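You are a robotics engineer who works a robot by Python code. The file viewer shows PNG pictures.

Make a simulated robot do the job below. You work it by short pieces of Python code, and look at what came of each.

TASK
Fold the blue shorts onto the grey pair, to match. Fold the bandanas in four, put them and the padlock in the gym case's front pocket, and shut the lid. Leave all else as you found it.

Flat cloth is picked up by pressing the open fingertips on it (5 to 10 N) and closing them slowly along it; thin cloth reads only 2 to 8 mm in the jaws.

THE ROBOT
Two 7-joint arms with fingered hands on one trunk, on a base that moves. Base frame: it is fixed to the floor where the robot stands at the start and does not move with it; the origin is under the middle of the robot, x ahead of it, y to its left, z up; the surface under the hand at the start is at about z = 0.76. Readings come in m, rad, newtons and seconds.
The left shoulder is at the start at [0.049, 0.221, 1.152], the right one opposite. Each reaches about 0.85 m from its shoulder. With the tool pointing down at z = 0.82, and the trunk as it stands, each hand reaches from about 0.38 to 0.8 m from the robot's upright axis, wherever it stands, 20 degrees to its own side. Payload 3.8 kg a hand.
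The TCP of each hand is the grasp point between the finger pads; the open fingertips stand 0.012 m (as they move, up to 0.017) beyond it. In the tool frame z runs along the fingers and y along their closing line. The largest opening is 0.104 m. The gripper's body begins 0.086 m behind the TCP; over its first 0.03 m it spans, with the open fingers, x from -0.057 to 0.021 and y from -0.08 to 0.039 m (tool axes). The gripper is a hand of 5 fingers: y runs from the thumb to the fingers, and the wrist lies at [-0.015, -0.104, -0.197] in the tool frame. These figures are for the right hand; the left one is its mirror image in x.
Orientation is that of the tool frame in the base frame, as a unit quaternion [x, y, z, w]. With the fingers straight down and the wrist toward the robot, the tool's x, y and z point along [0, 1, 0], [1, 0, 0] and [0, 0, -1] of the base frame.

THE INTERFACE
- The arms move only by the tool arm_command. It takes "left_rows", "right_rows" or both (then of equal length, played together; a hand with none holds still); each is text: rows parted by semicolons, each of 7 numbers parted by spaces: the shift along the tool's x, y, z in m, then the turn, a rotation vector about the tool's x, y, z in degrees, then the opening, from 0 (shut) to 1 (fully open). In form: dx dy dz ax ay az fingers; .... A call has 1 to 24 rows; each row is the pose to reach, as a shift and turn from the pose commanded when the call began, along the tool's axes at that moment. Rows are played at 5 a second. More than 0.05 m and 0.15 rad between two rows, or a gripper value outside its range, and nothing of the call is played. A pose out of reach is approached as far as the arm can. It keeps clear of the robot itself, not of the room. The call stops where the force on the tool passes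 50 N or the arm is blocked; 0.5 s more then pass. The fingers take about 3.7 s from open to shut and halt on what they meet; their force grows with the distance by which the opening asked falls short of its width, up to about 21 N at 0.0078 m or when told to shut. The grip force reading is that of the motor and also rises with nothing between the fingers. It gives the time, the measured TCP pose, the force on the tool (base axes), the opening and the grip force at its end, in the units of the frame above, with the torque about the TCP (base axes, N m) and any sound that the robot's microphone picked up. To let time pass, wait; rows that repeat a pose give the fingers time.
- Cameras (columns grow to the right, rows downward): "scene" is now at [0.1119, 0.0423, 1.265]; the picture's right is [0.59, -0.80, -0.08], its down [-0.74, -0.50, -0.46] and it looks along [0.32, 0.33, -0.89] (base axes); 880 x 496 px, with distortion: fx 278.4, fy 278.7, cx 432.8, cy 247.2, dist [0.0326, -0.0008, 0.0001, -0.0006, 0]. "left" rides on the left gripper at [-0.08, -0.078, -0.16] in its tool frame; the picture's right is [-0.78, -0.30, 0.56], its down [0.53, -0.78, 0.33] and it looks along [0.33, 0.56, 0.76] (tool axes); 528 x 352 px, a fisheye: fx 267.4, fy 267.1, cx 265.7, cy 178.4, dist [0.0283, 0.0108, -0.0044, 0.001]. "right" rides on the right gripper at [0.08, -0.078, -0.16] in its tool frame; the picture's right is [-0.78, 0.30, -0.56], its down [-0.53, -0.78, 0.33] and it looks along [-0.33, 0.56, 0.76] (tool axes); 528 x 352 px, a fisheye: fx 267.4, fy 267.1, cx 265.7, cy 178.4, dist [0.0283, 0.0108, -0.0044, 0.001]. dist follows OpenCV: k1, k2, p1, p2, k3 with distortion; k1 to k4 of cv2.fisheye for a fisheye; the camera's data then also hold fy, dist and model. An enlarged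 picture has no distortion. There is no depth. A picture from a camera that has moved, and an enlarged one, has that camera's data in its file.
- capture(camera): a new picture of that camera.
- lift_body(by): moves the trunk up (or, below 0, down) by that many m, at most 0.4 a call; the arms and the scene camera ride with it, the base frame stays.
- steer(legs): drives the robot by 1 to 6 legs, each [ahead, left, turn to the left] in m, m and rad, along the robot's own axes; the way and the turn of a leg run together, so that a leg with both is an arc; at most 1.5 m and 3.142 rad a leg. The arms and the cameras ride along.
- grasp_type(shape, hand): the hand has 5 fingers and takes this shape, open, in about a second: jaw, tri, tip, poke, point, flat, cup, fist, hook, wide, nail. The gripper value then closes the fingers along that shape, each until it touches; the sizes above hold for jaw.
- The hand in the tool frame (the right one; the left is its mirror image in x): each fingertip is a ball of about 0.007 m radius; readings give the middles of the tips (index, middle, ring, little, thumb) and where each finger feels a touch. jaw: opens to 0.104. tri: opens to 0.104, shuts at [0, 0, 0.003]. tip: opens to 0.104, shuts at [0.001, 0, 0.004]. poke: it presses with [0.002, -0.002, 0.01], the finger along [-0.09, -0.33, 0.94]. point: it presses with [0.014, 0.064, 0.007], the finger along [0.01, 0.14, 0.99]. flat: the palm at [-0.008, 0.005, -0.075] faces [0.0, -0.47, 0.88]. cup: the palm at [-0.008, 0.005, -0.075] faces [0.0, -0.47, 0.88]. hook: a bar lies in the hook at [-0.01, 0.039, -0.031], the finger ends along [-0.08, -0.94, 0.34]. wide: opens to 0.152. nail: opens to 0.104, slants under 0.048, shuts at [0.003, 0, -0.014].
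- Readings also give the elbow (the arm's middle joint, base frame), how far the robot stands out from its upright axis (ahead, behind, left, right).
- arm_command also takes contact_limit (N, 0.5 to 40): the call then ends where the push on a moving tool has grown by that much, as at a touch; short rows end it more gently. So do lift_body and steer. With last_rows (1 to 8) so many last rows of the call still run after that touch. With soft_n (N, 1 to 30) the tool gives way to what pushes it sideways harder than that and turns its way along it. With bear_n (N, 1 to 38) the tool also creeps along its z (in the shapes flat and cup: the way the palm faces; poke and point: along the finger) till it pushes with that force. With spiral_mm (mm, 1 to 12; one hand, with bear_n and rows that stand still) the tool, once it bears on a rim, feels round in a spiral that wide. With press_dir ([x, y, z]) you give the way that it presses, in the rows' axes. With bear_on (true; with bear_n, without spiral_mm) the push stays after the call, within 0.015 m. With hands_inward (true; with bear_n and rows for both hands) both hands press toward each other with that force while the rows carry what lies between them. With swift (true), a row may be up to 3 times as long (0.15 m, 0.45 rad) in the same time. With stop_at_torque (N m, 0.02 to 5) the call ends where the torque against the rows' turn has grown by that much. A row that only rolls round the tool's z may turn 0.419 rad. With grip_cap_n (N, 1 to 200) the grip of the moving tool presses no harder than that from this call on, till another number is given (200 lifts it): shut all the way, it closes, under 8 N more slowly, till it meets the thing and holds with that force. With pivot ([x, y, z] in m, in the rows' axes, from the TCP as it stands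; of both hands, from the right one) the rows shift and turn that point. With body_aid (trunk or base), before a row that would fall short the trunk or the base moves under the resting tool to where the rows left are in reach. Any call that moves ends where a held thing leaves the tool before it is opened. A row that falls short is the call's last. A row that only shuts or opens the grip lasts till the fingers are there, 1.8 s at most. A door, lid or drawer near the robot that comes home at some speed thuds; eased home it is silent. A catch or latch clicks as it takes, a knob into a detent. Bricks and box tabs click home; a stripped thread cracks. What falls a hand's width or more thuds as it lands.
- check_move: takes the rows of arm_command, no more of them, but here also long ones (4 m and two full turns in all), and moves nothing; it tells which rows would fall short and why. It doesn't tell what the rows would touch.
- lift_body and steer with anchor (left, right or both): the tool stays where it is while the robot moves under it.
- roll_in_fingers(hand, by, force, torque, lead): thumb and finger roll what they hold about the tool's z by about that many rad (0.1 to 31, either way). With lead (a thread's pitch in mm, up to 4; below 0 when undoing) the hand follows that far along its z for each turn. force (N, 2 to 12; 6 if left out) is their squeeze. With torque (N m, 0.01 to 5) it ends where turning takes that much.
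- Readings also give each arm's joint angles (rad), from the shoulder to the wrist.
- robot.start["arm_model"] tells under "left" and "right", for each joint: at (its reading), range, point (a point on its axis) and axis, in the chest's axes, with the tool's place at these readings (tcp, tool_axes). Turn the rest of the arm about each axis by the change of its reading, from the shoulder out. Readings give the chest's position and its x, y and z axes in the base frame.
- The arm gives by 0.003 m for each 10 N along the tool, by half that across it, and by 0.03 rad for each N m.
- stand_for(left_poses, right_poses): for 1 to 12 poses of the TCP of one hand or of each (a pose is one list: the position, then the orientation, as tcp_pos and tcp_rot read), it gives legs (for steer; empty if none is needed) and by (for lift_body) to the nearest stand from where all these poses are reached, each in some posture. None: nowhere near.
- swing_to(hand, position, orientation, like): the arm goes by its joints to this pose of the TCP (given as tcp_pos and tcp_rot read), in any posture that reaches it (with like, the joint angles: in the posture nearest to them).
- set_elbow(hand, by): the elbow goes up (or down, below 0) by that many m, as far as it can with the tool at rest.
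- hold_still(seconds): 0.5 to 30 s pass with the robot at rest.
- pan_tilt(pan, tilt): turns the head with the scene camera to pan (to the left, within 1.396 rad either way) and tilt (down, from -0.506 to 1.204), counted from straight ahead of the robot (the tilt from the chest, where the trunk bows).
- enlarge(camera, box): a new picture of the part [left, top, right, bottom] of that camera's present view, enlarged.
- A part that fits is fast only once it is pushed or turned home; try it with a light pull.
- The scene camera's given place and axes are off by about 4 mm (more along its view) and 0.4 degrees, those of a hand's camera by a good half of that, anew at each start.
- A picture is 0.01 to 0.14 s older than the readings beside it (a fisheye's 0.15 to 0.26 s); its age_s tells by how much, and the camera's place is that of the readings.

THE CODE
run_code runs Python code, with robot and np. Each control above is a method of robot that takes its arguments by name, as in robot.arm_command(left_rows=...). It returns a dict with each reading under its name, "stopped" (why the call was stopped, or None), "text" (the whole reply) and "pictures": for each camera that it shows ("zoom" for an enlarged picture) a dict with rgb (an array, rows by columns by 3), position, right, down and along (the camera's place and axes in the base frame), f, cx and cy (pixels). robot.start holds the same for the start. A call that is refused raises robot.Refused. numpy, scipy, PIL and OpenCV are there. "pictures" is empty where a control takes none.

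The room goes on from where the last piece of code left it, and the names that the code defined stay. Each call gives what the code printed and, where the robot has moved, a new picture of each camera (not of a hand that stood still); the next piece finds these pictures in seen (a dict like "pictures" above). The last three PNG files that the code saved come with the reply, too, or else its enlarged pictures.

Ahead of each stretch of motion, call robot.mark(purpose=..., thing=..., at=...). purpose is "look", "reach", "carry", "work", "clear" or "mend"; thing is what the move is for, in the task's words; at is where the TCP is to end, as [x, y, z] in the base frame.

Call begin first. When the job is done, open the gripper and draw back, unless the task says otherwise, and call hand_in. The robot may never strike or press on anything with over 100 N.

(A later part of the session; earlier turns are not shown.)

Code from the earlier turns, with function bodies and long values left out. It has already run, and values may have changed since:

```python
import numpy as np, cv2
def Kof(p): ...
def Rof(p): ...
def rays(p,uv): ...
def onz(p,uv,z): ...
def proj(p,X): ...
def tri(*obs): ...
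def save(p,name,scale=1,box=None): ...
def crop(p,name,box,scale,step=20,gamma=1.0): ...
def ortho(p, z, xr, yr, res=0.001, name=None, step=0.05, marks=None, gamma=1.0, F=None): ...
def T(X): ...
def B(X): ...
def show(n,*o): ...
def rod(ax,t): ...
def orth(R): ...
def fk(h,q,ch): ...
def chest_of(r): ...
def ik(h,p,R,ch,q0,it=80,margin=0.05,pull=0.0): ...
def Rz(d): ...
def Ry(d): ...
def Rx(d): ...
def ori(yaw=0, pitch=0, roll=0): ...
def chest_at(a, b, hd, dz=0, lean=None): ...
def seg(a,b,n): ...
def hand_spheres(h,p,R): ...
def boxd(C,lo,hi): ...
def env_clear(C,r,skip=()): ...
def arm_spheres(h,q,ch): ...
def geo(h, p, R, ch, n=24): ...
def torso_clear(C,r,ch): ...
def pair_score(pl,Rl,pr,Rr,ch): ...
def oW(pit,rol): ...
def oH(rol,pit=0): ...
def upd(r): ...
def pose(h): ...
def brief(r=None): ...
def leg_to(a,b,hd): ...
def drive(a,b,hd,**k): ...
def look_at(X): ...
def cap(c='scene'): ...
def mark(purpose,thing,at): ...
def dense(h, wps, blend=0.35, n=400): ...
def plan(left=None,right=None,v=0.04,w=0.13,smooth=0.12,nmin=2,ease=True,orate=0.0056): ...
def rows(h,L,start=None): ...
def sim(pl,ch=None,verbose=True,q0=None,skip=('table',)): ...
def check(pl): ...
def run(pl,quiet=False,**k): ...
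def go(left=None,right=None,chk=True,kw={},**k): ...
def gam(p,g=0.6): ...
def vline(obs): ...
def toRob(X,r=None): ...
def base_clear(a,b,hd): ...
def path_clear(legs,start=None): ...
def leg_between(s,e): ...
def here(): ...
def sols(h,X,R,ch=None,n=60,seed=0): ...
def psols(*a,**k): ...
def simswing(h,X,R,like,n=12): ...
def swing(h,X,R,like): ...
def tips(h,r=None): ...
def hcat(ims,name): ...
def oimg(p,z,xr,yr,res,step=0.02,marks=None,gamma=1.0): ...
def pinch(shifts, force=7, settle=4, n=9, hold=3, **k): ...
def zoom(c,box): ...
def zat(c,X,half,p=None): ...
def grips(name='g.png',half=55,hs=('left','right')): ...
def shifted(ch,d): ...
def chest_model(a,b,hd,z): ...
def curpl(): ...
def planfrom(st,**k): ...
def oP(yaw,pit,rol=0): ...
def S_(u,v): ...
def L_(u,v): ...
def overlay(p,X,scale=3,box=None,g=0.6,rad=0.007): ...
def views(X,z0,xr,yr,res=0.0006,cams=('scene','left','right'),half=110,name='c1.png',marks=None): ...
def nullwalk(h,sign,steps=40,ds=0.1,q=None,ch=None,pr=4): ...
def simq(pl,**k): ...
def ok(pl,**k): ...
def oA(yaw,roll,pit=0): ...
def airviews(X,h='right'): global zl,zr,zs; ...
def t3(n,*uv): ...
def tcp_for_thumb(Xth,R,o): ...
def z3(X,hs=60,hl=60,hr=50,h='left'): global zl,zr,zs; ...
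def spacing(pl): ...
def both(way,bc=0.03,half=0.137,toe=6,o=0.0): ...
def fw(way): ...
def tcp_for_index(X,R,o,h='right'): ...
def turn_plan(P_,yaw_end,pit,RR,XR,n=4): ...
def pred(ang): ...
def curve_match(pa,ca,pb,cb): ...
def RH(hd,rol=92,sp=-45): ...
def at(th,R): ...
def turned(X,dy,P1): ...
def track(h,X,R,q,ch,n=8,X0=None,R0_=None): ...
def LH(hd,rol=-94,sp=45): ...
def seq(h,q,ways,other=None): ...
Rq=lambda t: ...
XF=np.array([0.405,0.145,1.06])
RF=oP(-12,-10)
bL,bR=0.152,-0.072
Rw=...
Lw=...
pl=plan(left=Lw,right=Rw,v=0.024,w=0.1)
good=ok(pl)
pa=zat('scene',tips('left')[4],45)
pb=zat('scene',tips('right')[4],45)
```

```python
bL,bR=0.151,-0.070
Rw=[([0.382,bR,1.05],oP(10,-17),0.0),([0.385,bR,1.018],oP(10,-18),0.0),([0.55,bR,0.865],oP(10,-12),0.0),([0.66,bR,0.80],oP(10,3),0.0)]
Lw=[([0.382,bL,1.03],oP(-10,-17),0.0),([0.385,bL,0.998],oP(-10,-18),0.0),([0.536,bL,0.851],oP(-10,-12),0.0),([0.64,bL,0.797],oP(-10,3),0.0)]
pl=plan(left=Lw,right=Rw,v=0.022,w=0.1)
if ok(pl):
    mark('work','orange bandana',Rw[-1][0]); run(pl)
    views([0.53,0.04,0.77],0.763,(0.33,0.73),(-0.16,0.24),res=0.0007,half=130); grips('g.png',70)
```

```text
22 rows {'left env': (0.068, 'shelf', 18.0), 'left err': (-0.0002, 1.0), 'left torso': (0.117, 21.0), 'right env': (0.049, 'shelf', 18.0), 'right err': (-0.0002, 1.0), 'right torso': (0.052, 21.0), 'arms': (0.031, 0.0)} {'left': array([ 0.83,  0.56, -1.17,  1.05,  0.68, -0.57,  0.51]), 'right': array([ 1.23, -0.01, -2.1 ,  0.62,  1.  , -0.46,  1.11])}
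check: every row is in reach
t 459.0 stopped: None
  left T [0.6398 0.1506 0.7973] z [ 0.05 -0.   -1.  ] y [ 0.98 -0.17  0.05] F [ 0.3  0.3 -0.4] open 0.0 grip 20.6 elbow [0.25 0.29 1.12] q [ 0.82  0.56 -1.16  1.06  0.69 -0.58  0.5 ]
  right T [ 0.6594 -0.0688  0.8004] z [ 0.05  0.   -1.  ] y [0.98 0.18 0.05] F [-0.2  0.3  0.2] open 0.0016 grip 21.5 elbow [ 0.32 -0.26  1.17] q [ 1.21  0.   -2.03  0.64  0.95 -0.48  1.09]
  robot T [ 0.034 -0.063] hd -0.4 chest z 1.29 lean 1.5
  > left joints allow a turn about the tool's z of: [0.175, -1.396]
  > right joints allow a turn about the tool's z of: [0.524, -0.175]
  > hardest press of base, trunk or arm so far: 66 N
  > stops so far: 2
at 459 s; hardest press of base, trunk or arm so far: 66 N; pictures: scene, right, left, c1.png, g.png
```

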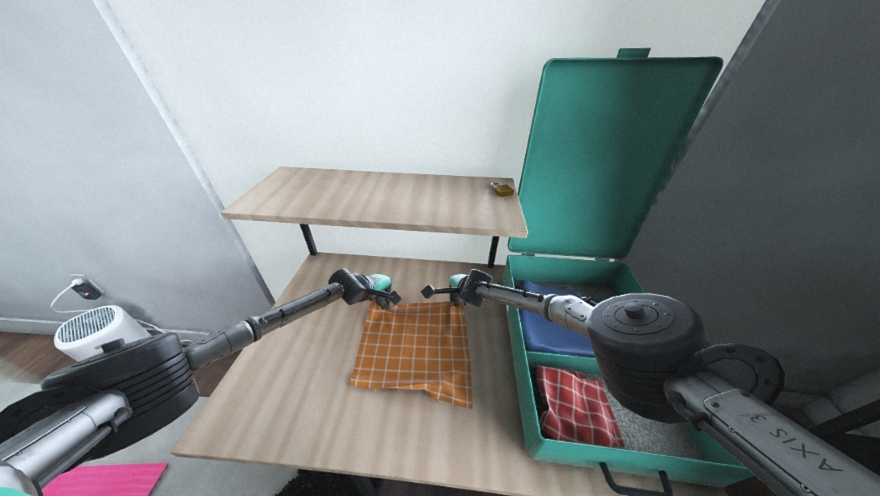

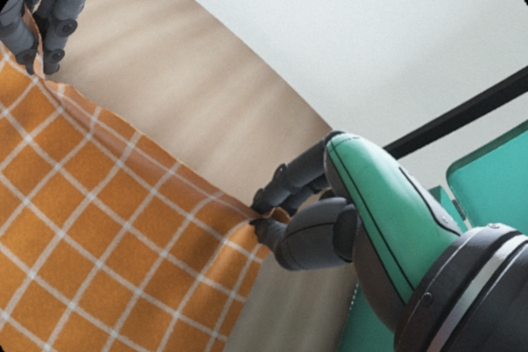

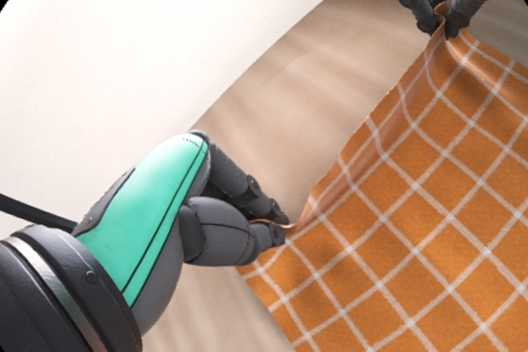

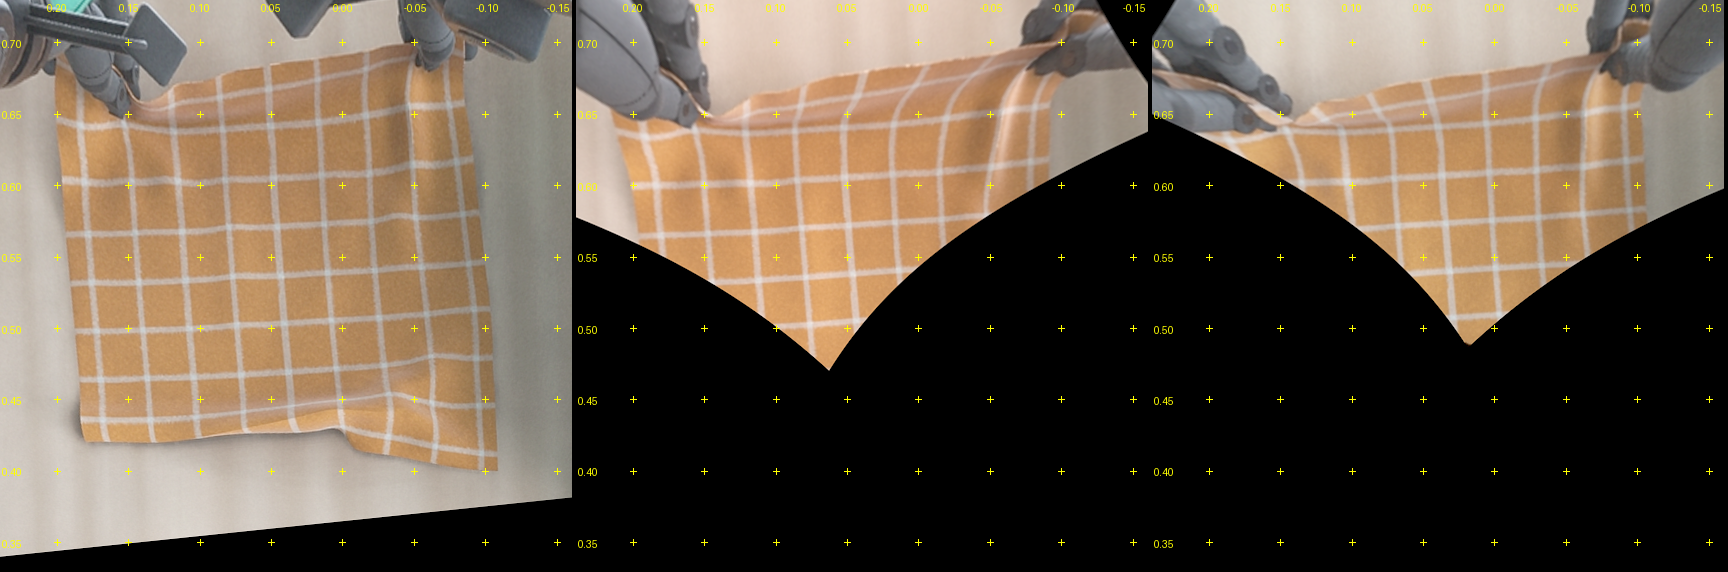

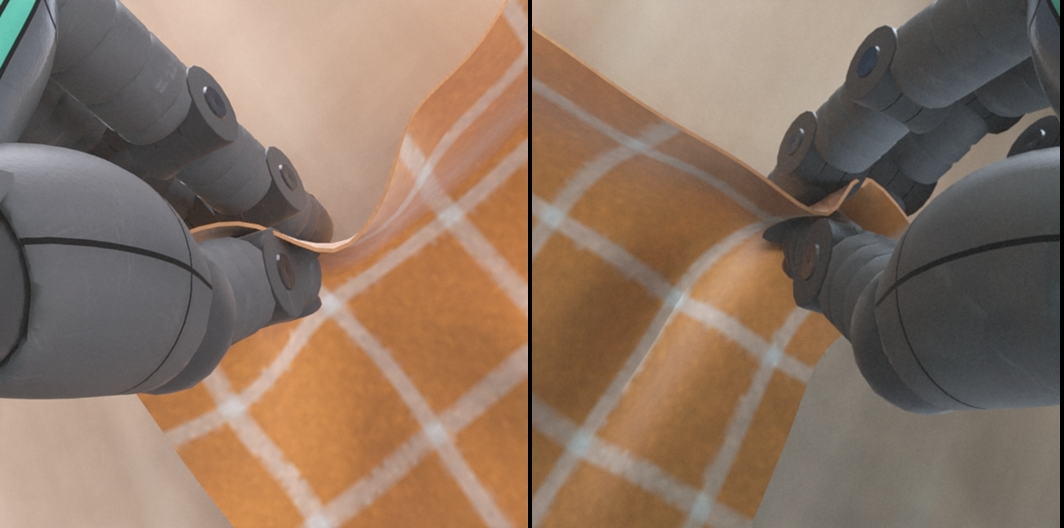

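```python
p1=zat('scene',[0.42,0.04,0.77],75); crop(p1,'c1.png',(0,100,880,420),1.8,step=50,gamma=0.7)
p2=zat('scene',[0.42,0.16,0.77],35); crop(p2,'c2.png',(0,0,880,497),1.2,step=50,gamma=0.7)
p3=zat('scene',[0.42,-0.03,0.77],35); crop(p3,'c3.png',(0,0,880,497),1.2,step=50,gamma=0.7)
```

```text
at 459 s; hardest press of base, trunk or arm so far: 66 N; pictures: c1.png, c2.png, c3.png
```

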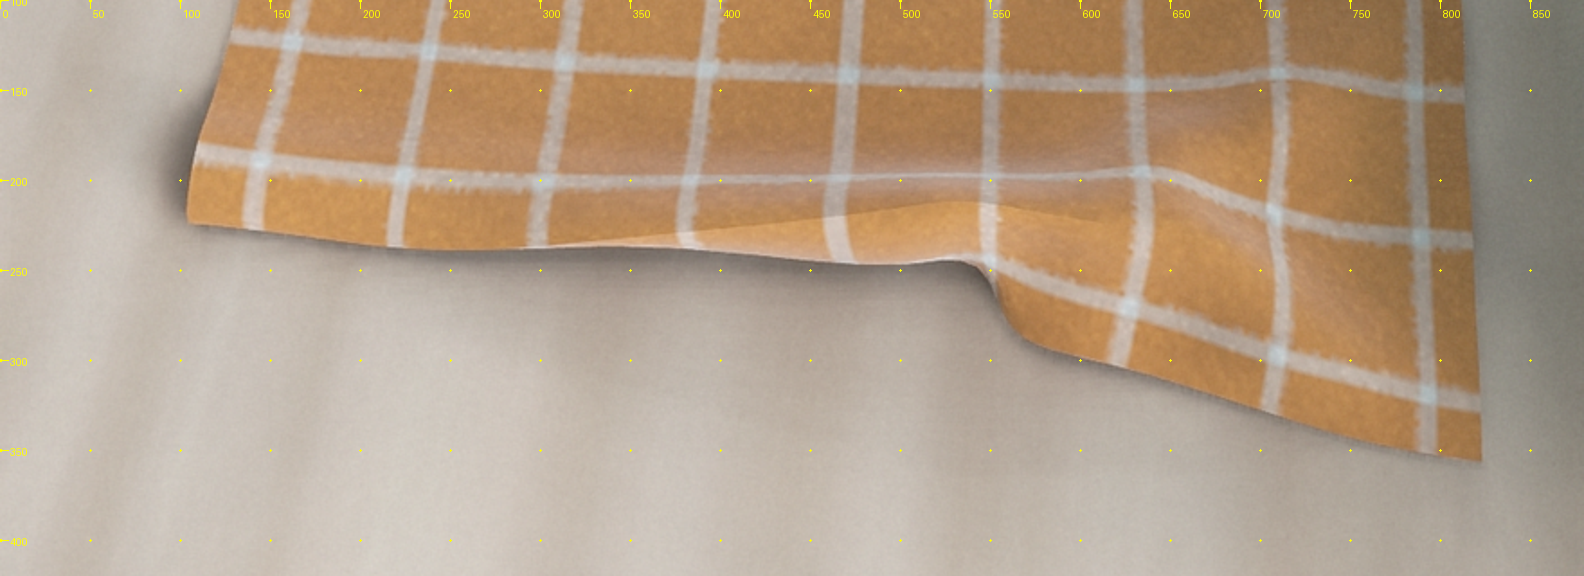

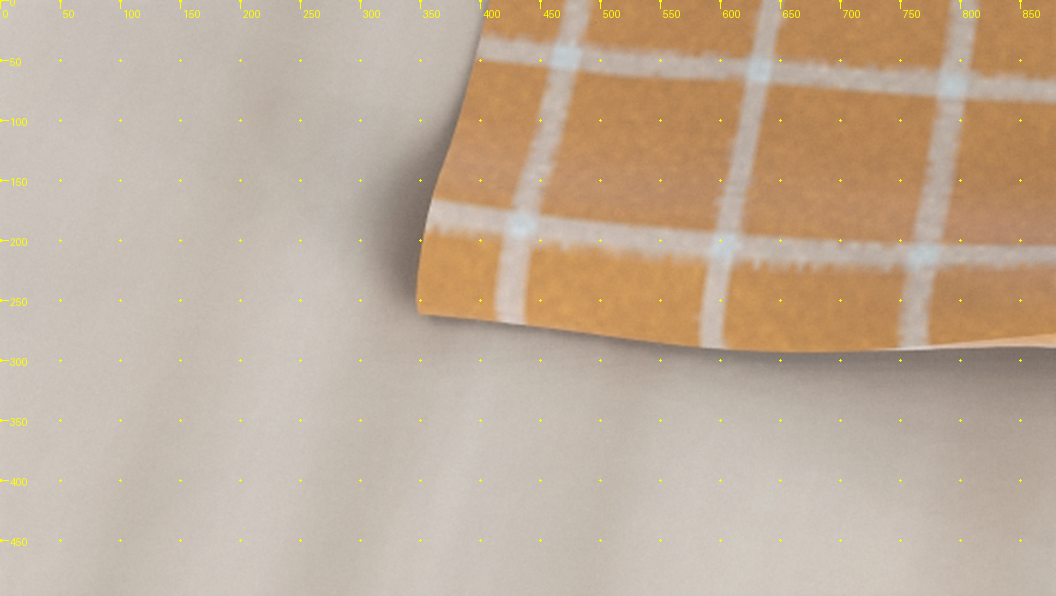

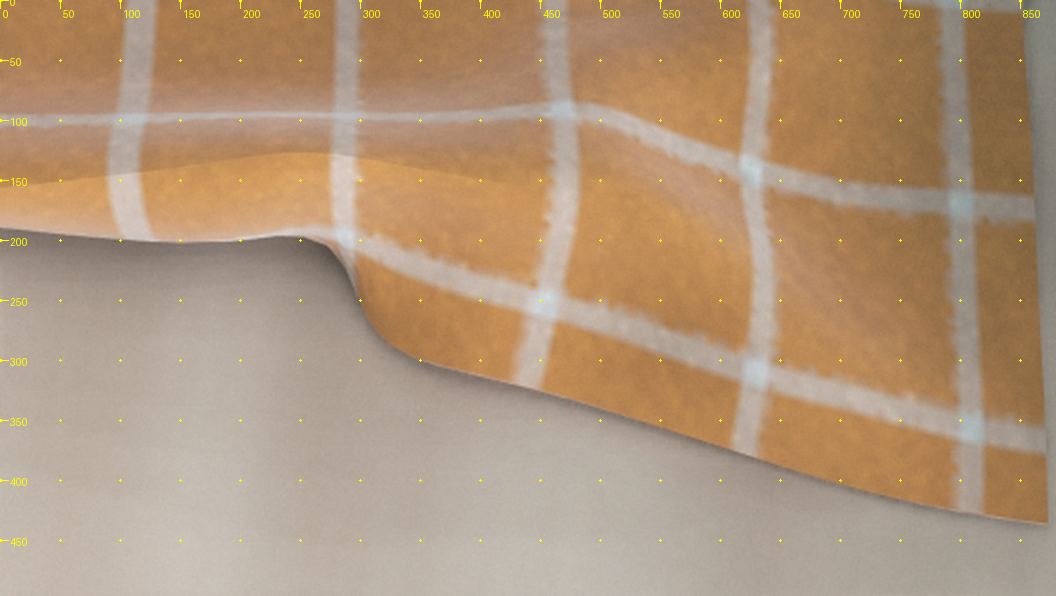

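```python
Rw=[([0.55,bR,0.868],oP(10,-10),0.0),([0.41,bR,1.02],oP(10,-15),0.0),([0.375,bR,1.058],oP(10,-15),0.0)]
Lw=[([0.536,bL,0.854],oP(-10,-10),0.0),([0.41,bL,1.0],oP(-10,-15),0.0),([0.375,bL,1.038],oP(-10,-15),0.0)]
pl=plan(left=Lw,right=Rw,v=0.028,w=0.1); print(spacing(pl))
if ok(pl):
    mark('mend','orange bandana',Rw[-1][0]); run(pl)
    z3([0.37,0.04,0.80],hs=110,hl=110,hr=110)
```

```text
[0.22  0.22  0.221 0.221 0.221 0.222 0.222 0.222 0.222 0.222 0.222 0.222 0.222 0.222 0.222 0.222 0.222]
17 rows {'left env': (0.068, 'shelf', 0.0), 'left err': (-0.0, 0.0), 'left torso': (0.118, 0.0), 'right env': (0.051, 'shelf', 1.0), 'right err': (-0.0001, 1.0), 'right torso': (0.055, 0.0), 'arms': (0.032, 0.0)} {'left': array([ 0.87,  1.36, -0.95,  2.4 ,  1.15, -1.32,  0.86]), 'right': array([ 1.84,  0.61, -1.84,  2.22,  1.26, -1.26,  1.51])}
check: every row is in reach
t 462.8 stopped: None
  left T [0.3749 0.1507 1.0379] z [-0.26 -0.   -0.97] y [ 0.95 -0.17 -0.25] F [ 0.3 -0.8 -0.3] open 0.0 grip 21.4 elbow [0.13 0.44 1.25] q [ 0.87  1.36 -0.95  2.41  1.14 -1.32  0.87]
  right T [ 0.3766 -0.0691  1.0585] z [-0.26  0.   -0.97] y [ 0.95  0.17 -0.26] F [-0.9  1.6 -1.1] open 0.0016 grip 20.9 elbow [ 0.3  -0.42  1.35] q [ 1.85  0.6  -1.84  2.21  1.27 -1.26  1.52]
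  robot T [ 0.034 -0.063] hd -0.4 chest z 1.2896 lean 1.5
  > left joints allow a turn about the tool's z of: [3.84, -2.094]
  > right joints allow a turn about the tool's z of: [2.443, -4.014]
  > hardest press of base, trunk or arm so far: 66 N
  > stops so far: 2
[[0.3776 0.1449 1.0333]
 [0.3753 0.1638 1.0345]
 [0.3709 0.1535 1.0359]]
[[153.0, -32.0], [105.0, -33.0], [124.0, -23.0]] [ 0.131 -0.05   1.434]
[[-6.0, 330.0], [-35.0, 360.0], [-14.0, 354.0]] [0.328 0.085 1.215]
[[103.0, -23.0], [45.0, -64.0], [59.0, -38.0]] [ 0.33  -0.003  1.237]
at 464 s; hardest press of base, trunk or arm so far: 66 N; pictures: scene, right, left, c1.png, c2.png, c3.png
```

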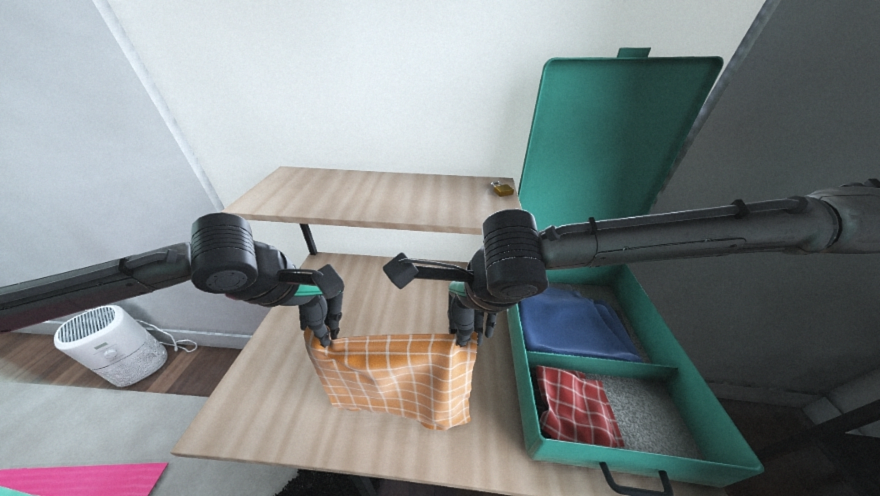

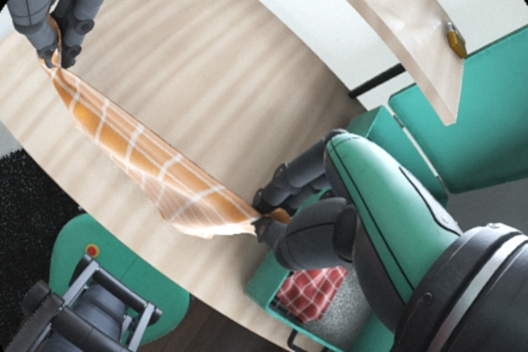

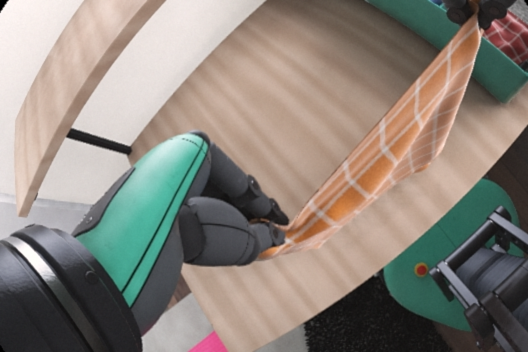

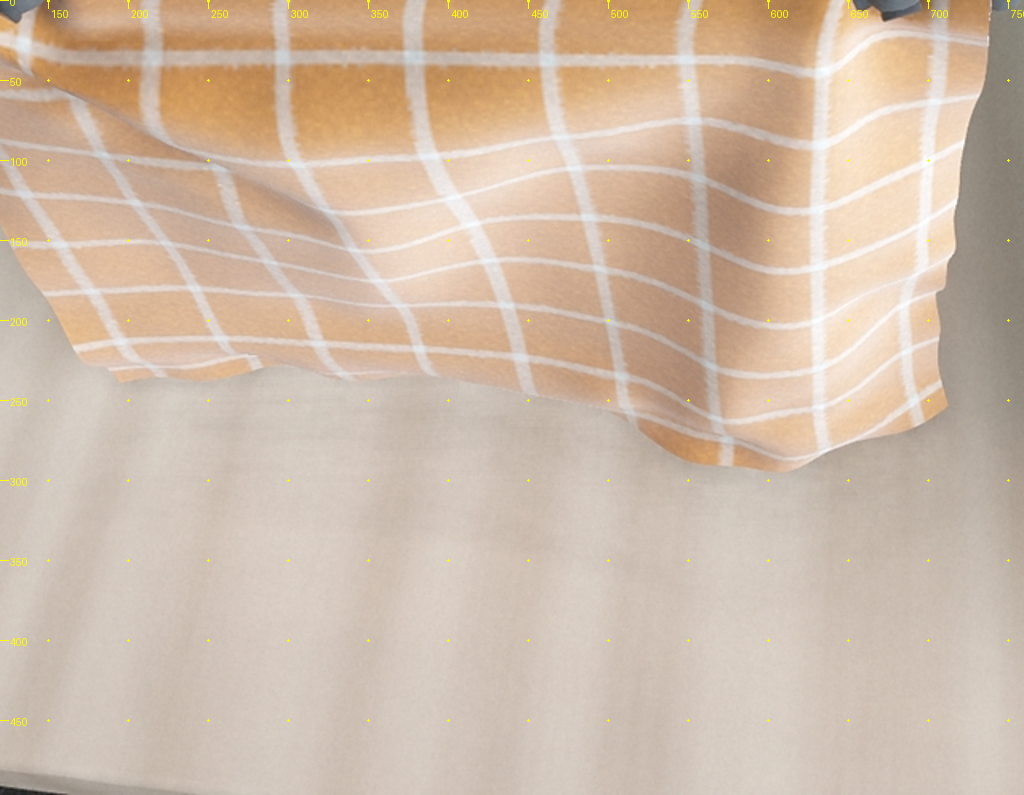

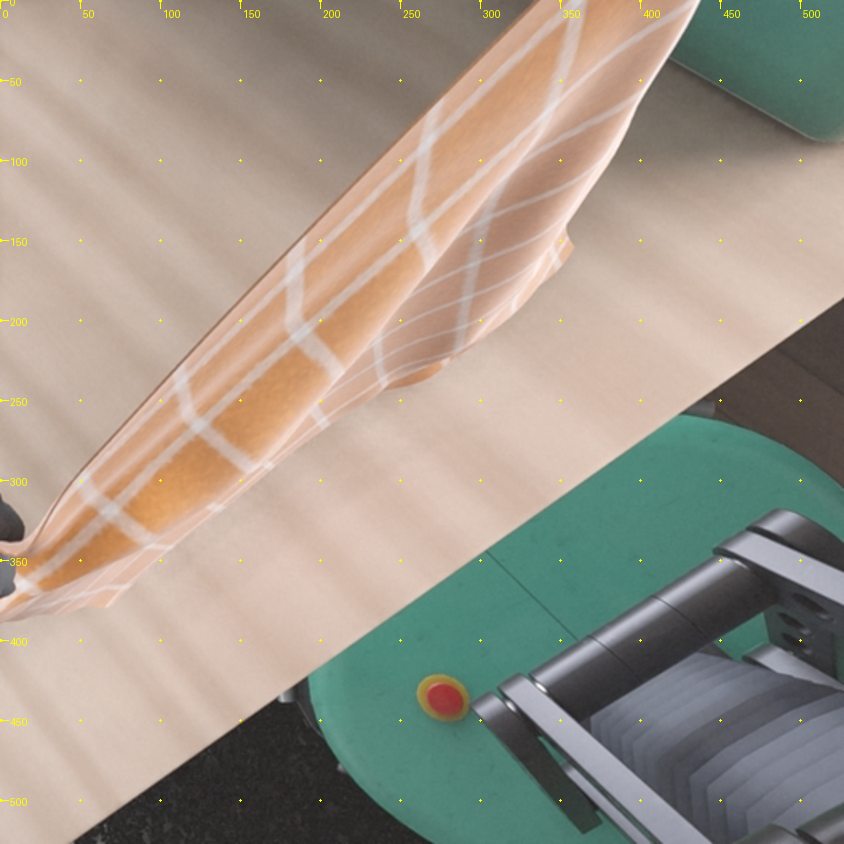

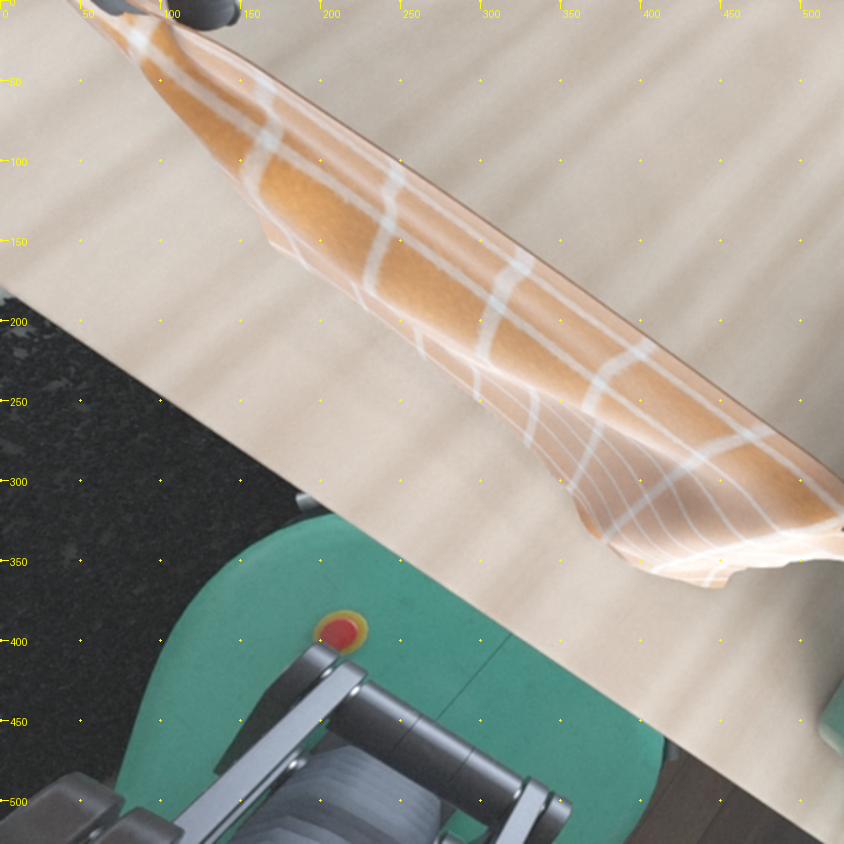

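```python
brief()
t3('left corner',(195,238),(68,378),(168,152)); t3('right corner',(712,253),(358,155),(452,366))
t3('l3 hem',(573,290),(262,236),None); t3('l5 low',(450,245),None,(329,277)); t3('l4 low',(510,258),(240,243),(357,306))
t3('l6 low',(386,234),None,(298,250));t3('l7 low',(337,236),None,(264,224))
```

```text
t 462.8 stopped: None
  left T [0.3749 0.1507 1.0379] z [-0.26 -0.   -0.97] y [ 0.95 -0.17 -0.25] F [ 0.3 -0.8 -0.3] open 0.0 grip 21.4 elbow [0.13 0.44 1.25] q [ 0.87  1.36 -0.95  2.41  1.14 -1.32  0.87]
  right T [ 0.3766 -0.0691  1.0585] z [-0.26  0.   -0.97] y [ 0.95  0.17 -0.26] F [-0.9  1.6 -1.1] open 0.0016 grip 20.9 elbow [ 0.3  -0.42  1.35] q [ 1.85  0.6  -1.84  2.21  1.27 -1.26  1.52]
  robot T [ 0.034 -0.063] hd -0.4 chest z 1.2896 lean 1.5
  > left joints allow a turn about the tool's z of: [3.84, -2.094]
  > right joints allow a turn about the tool's z of: [2.443, -4.014]
  > hardest press of base, trunk or arm so far: 66 N
  > stops so far: 2
left corner [0.3593 0.1786 0.814 ] [0.0106, 0.0083, 0.0033]
right corner [ 0.3622 -0.0925  0.836 ] [0.01, 0.0116, 0.0054]
l3 hem [ 0.3632 -0.0219  0.7753] [0.0094, 0.0094]
l5 low [0.3538 0.0284 0.8574] [0.0009, 0.0009]
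l4 low [0.3576 0.0036 0.8265] [0.0048, 0.0077, 0.0088]
l6 low [0.3554 0.059  0.8575] [0.002, 0.002]
l7 low [0.356  0.0877 0.8472] [0.0009, 0.0009]
at 464 s; hardest press of base, trunk or arm so far: 66 N; pictures: none, as the robot has not moved
```

```python
Rw=[([0.395,bR,1.043],oP(10,-14),0.0),([0.462,bR,1.022],oP(10,-12),0.0),([0.56,bR,0.875],oP(10,-9),0.0),([0.668,bR,0.80],oP(10,5),0.0)]
Lw=[([0.395,bL,1.023],oP(-10,-14),0.0),([0.462,bL,1.002],oP(-10,-12),0.0),([0.548,bL,0.86],oP(-10,-9),0.0),([0.65,bL,0.797],oP(-10,5),0.0)]
pl=plan(left=Lw,right=Rw,v=0.021,w=0.1); print(spacing(pl))
if ok(pl):
    mark('mend','orange bandana',Rw[-1][0]); run(pl)
    views([0.53,0.04,0.77],0.763,(0.33,0.73),(-0.16,0.24),res=0.0007,half=130)
```

```text
[0.221 0.221 0.222 0.222 0.222 0.222 0.222 0.222 0.222 0.222 0.222 0.222 0.222 0.222 0.222 0.222 0.222 0.222 0.222 0.222 0.222 0.222]
22 rows {'left env': (0.067, 'shelf', 18.0), 'left err': (-0.0, 0.0), 'left torso': (0.114, 21.0), 'right env': (0.05, 'shelf', 17.0), 'right err': (-0.0001, 19.0), 'right torso': (0.049, 21.0), 'arms': (0.031, 0.0)} {'left': array([ 0.82,  0.54, -1.14,  1.02,  0.65, -0.54,  0.51]), 'right': array([ 1.2 , -0.02, -2.03,  0.58,  0.91, -0.45,  1.12])}
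check: every row is in reach
t 471.4 stopped: None
  left T [0.6495 0.1506 0.7957] z [ 0.08  0.   -1.  ] y [ 0.98 -0.17  0.08] F [0.5 0.3 0. ] open 0.0 grip 20.8 elbow [0.25 0.29 1.11] q [ 0.81  0.53 -1.12  1.01  0.65 -0.54  0.49]
  right T [ 0.6666 -0.0691  0.8   ] z [ 0.09  0.   -1.  ] y [0.98 0.17 0.09] F [-0.1  0.2  0. ] open 0.0016 grip 21.2 elbow [ 0.31 -0.25  1.16] q [ 1.19 -0.02 -2.    0.59  0.88 -0.46  1.12]
  robot T [ 0.034 -0.063] hd -0.4 chest z 1.2906 lean 1.5
  > left joints allow a turn about the tool's z of: [0.175, -1.396]
  > right joints allow a turn about the tool's z of: [0.349, -0.175]
  > hardest press of base, trunk or arm so far: 66 N
  > stops so far: 2
at 471 s; hardest press of base, trunk or arm so far: 66 N; pictures: scene, right, left, c1.png
```

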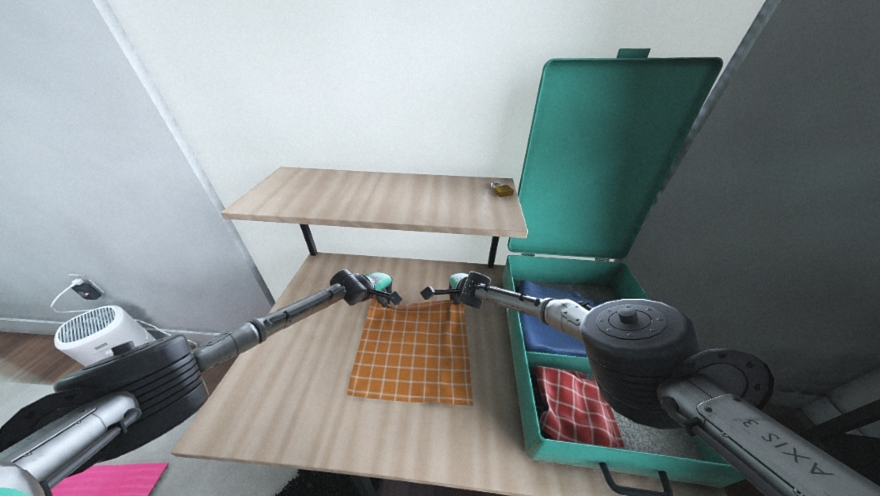

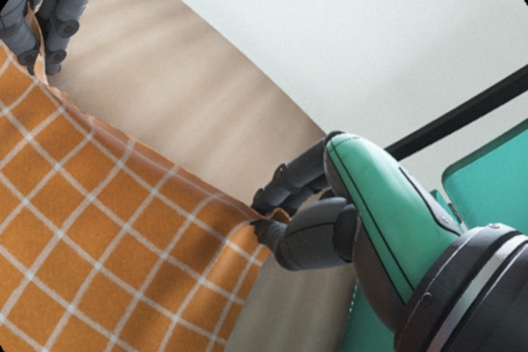

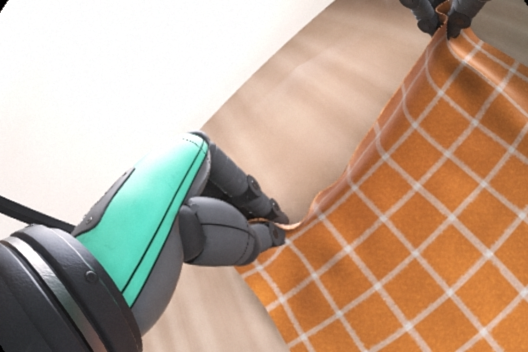

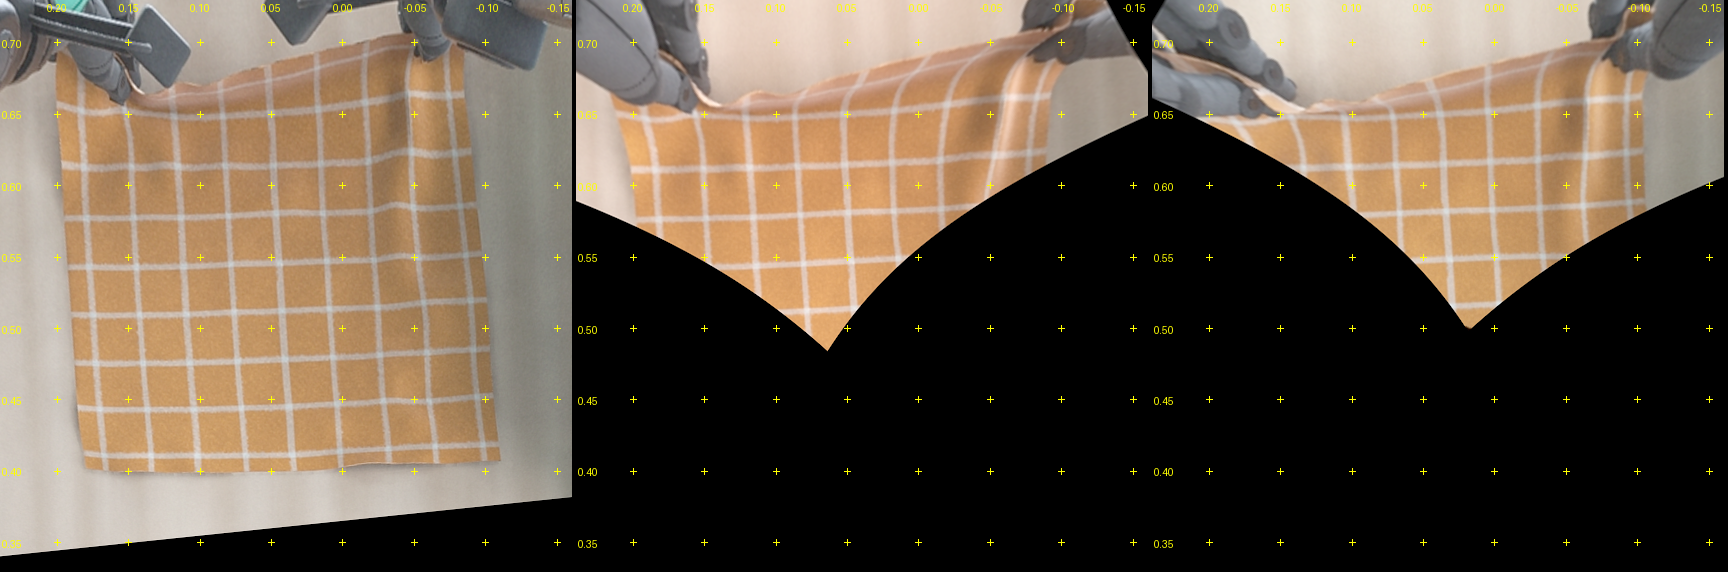

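```python
Rw=[([0.61,-0.073,0.828],oP(10,14),0.0),([0.51,-0.078,0.82],oP(10,24),0.0),([0.445,-0.081,0.80],oP(10,28),0.0)]
Lw=[([0.605,0.148,0.817],oP(-10,14),0.0),([0.518,0.144,0.812],oP(-10,24),0.0),([0.456,0.141,0.797],oP(-10,28),0.0)]
pl=plan(left=Lw,right=Rw,v=0.02,w=0.1); print(spacing(pl))
if ok(pl):
    mark('work','orange bandana',Rw[-1][0]); run(pl)
    views([0.48,0.04,0.77],0.763,(0.33,0.63),(-0.16,0.24),res=0.0007,half=130); grips('g.png',90)
```

```text
[0.22  0.221 0.221 0.221 0.221 0.222 0.222 0.222 0.222 0.222 0.222 0.222 0.222 0.222]
14 rows {'left env': (0.072, 'shelf', 0.0), 'left err': (-0.0, 0.0), 'left torso': (0.114, 0.0), 'right env': (0.055, 'caseL', 12.0), 'right err': (-0.0002, 0.0), 'right torso': (0.052, 0.0), 'arms': (0.031, 2.0)} {'left': array([-0.17,  0.74, -0.61,  1.82, -0.82, -0.51,  1.42]), 'right': array([ 1.07,  0.39, -2.18,  1.71, -0.36, -1.35,  2.07])}
check: every row is in reach
t 474.6 stopped: None
  left T [0.4559 0.1415 0.7968] z [ 0.47  0.   -0.88] y [ 0.87 -0.18  0.46] F [0.4 1.  0.3] open 0.0 grip 20.6 elbow [0.03 0.35 1.06] q [-0.18  0.74 -0.6   1.82 -0.82 -0.5   1.41]
  right T [ 0.4454 -0.0822  0.8   ] z [ 0.47 -0.   -0.88] y [0.87 0.17 0.46] F [ 1.1 -0.5  1.2] open 0.0018 grip 21.4 elbow [ 0.28 -0.37  1.13] q [ 1.07  0.39 -2.18  1.71 -0.36 -1.35  2.06]
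  robot T [ 0.034 -0.063] hd -0.4 chest z 1.2893 lean 1.5
  > left joints allow a turn about the tool's z of: [5.236, -1.571]
  > right joints allow a turn about the tool's z of: [2.269, -1.745]
  > hardest press of base, trunk or arm so far: 66 N
  > stops so far: 2
at 475 s; hardest press of base, trunk or arm so far: 66 N; pictures: scene, right, left, c1.png, g.png
```

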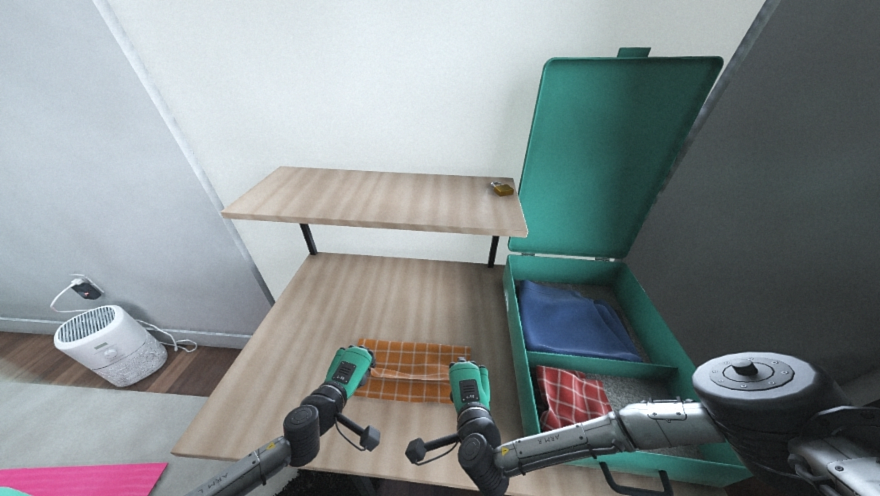

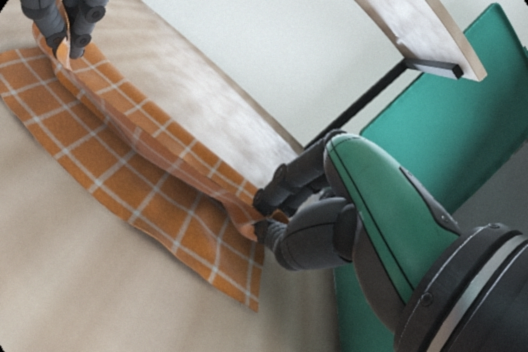

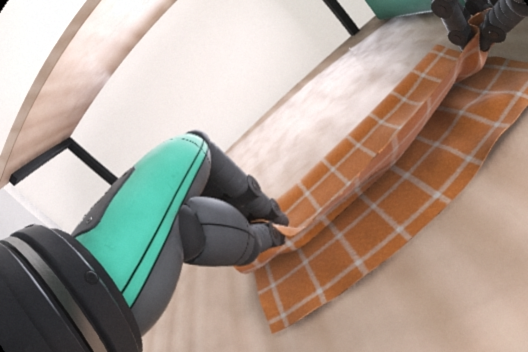

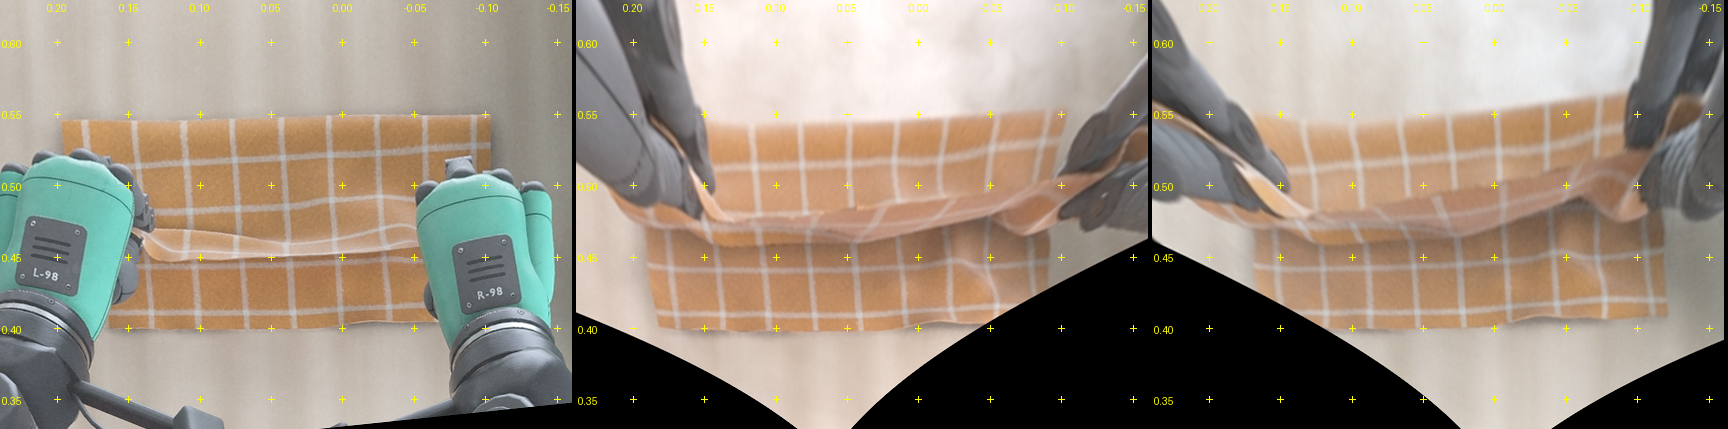

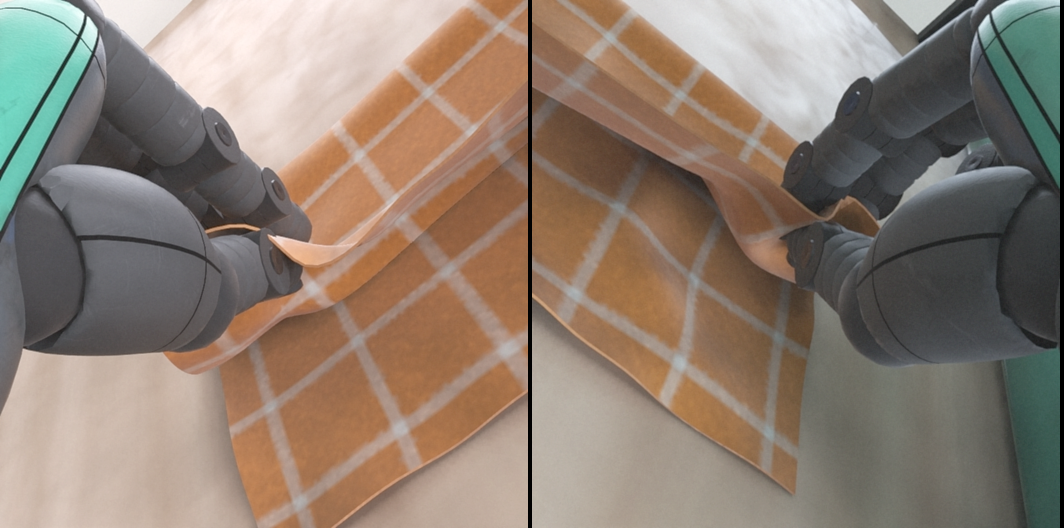

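```python
Rw=[([0.425,-0.083,0.785],oP(10,36),0.0)]
Lw=[([0.436,0.139,0.785],oP(-10,36),0.0)]
pl=plan(left=Lw,right=Rw,v=0.009,w=0.05); print(spacing(pl))
if ok(pl):
    mark('work','orange bandana',Rw[-1][0]); run(pl)
    views([0.48,0.04,0.77],0.765,(0.33,0.63),(-0.16,0.24),res=0.0007,half=130); grips('g.png',90)
```

```text
[0.224 0.223 0.222 0.222]
4 rows {'left env': (0.249, 'shelf', 0.0), 'left err': (-0.0001, 1.0), 'left torso': (0.098, 3.0), 'right env': (0.053, 'caseL', 0.0), 'right err': (-0.0002, 0.0), 'right torso': (0.05, 3.0), 'arms': (0.032, 2.0)} {'left': array([-0.33,  0.59, -0.48,  1.75, -1.43, -0.43,  1.82]), 'right': array([ 0.97,  0.34, -2.24,  1.62, -0.53, -1.49,  2.14])}
check: every row is in reach
t 475.9 stopped: None
  left T [0.436  0.1386 0.7847] z [ 0.59 -0.   -0.81] y [ 0.8  -0.17  0.58] F [0.4 0.8 0.2] open 0.0 grip 20.5 elbow [-0.01  0.32  1.05] q [-0.31  0.62 -0.52  1.74 -1.42 -0.46  1.84]
  right T [ 0.4247 -0.082   0.7851] z [ 0.59  0.   -0.81] y [0.8  0.17 0.58] F [ 1.3 -0.7  1.3] open 0.0018 grip 21.0 elbow [ 0.26 -0.36  1.1 ] q [ 0.92  0.37 -2.18  1.62 -0.58 -1.46  2.11]
  robot T [ 0.034 -0.063] hd -0.4 chest z 1.2904 lean 1.5
  > left joints allow a turn about the tool's z of: [1.222, -1.396]
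  > right joints allow a turn about the tool's z of: [2.269, -1.92]
  > hardest press of base, trunk or arm so far: 66 N
  > stops so far: 2
at 476 s; hardest press of base, trunk or arm so far: 66 N; pictures: scene, right, left, c1.png, g.png
```

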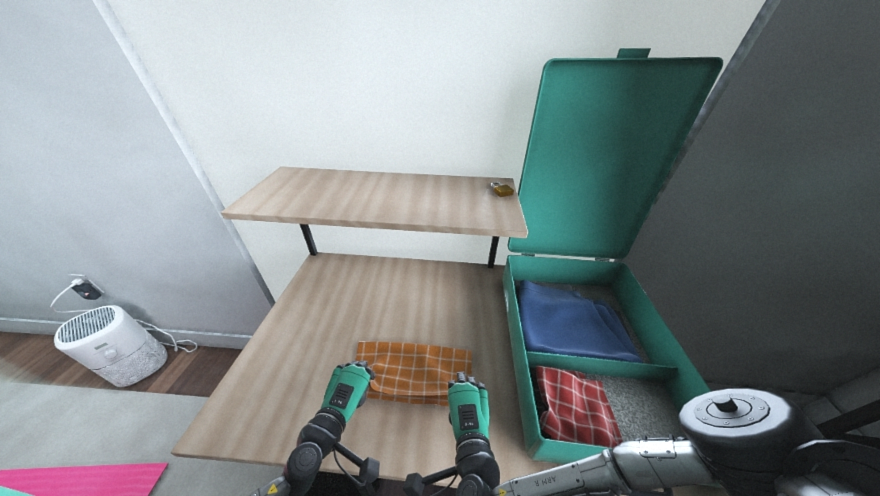

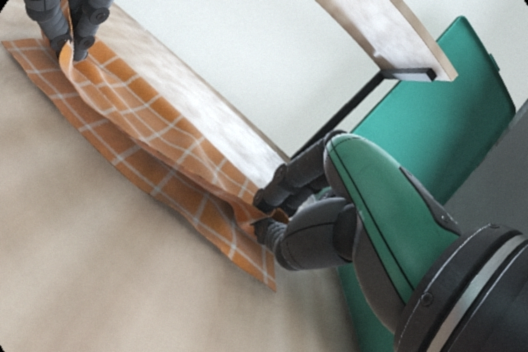

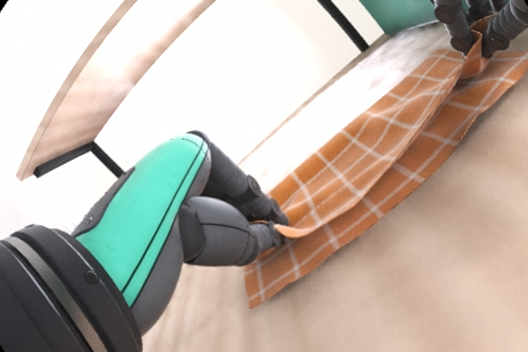

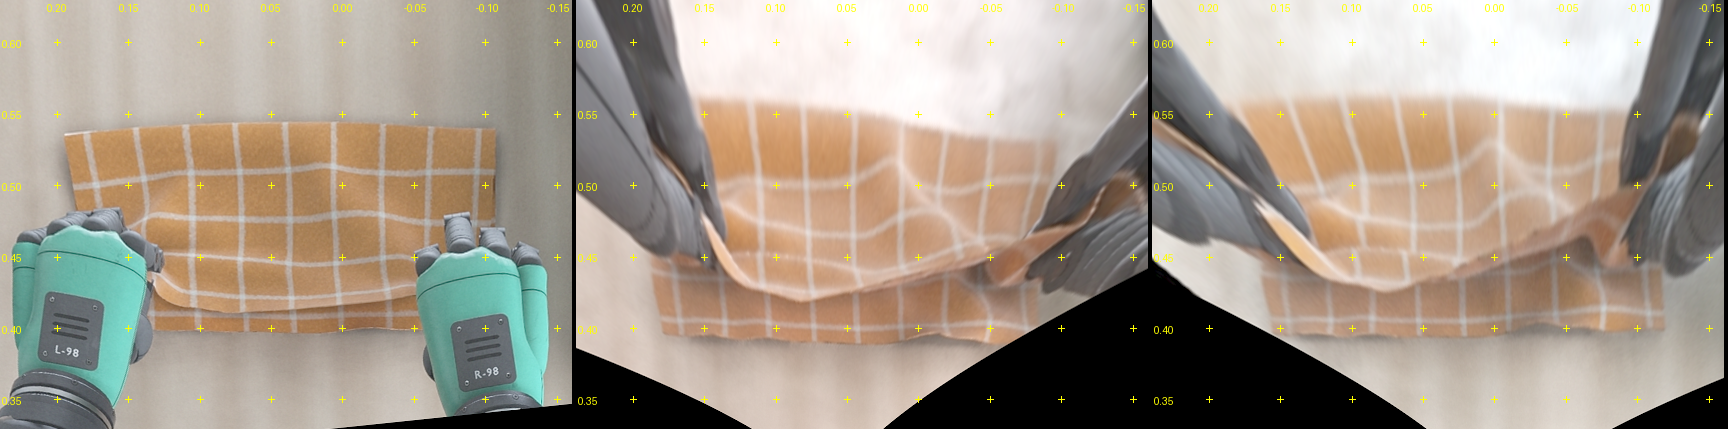

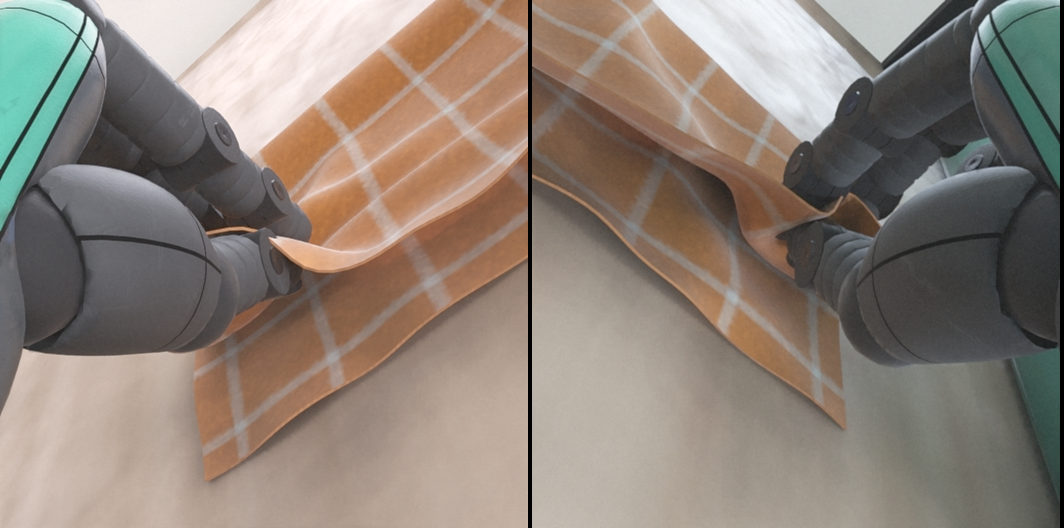

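```python
pl={}
for h in ('left','right'):
    p,R=pose(h); n=5; s=0.011*R[:,1]
    pl[h]=[(p+s*(i+1)/n,R,0.028*(i+1)/n) for i in range(n)]+[(p+s,R,0.028)]
mark('clear','orange bandana',T(pl['right'][-1][0])); run(pl,quiet=True)
pL=T(pose('left')[0]); pR=T(pose('right')[0])
Lw=[(pL+[-0.032,0.004,0.008],oP(-10,36),0.03),(pL+[-0.045,0.03,0.05],oP(-10,28),0.035),([0.42,0.27,0.93],oP(-15,12),0.04)]
Rw=[(pR+[-0.02,-0.003,0.008],oP(10,36),0.03),(pR+[-0.028,-0.003,0.05],oP(14,26),0.04),([0.43,-0.06,0.89],oP(40,8),0.055)]
pl=plan(left=Lw,right=Rw,v=0.02,w=0.1)
if ok(pl):
    mark('clear','orange bandana',Rw[-1][0]); run(pl)
    views([0.48,0.04,0.77],0.766,(0.33,0.63),(-0.16,0.24),res=0.0007,half=130)
```

```text
14 rows {'left env': (0.182, 'shelf', 13.0), 'left err': (-0.0, 0.0), 'left torso': (0.088, 2.0), 'right env': (0.057, 'caseL', 0.0), 'right err': (-0.0002, 2.0), 'right torso': (0.043, 3.0), 'arms': (0.028, 0.0)} {'left': array([-0.42,  1.88, -0.36,  2.2 , -0.33, -0.42,  1.94]), 'right': array([ 1.51,  0.57, -2.16,  2.01,  0.27, -0.8 ,  1.43])}
  POSTURE WARNING left [-0.42  1.88 -0.36  2.2  -0.33 -0.42  1.94]
at 477 s; hardest press of base, trunk or arm so far: 66 N; pictures: scene, right, left
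```

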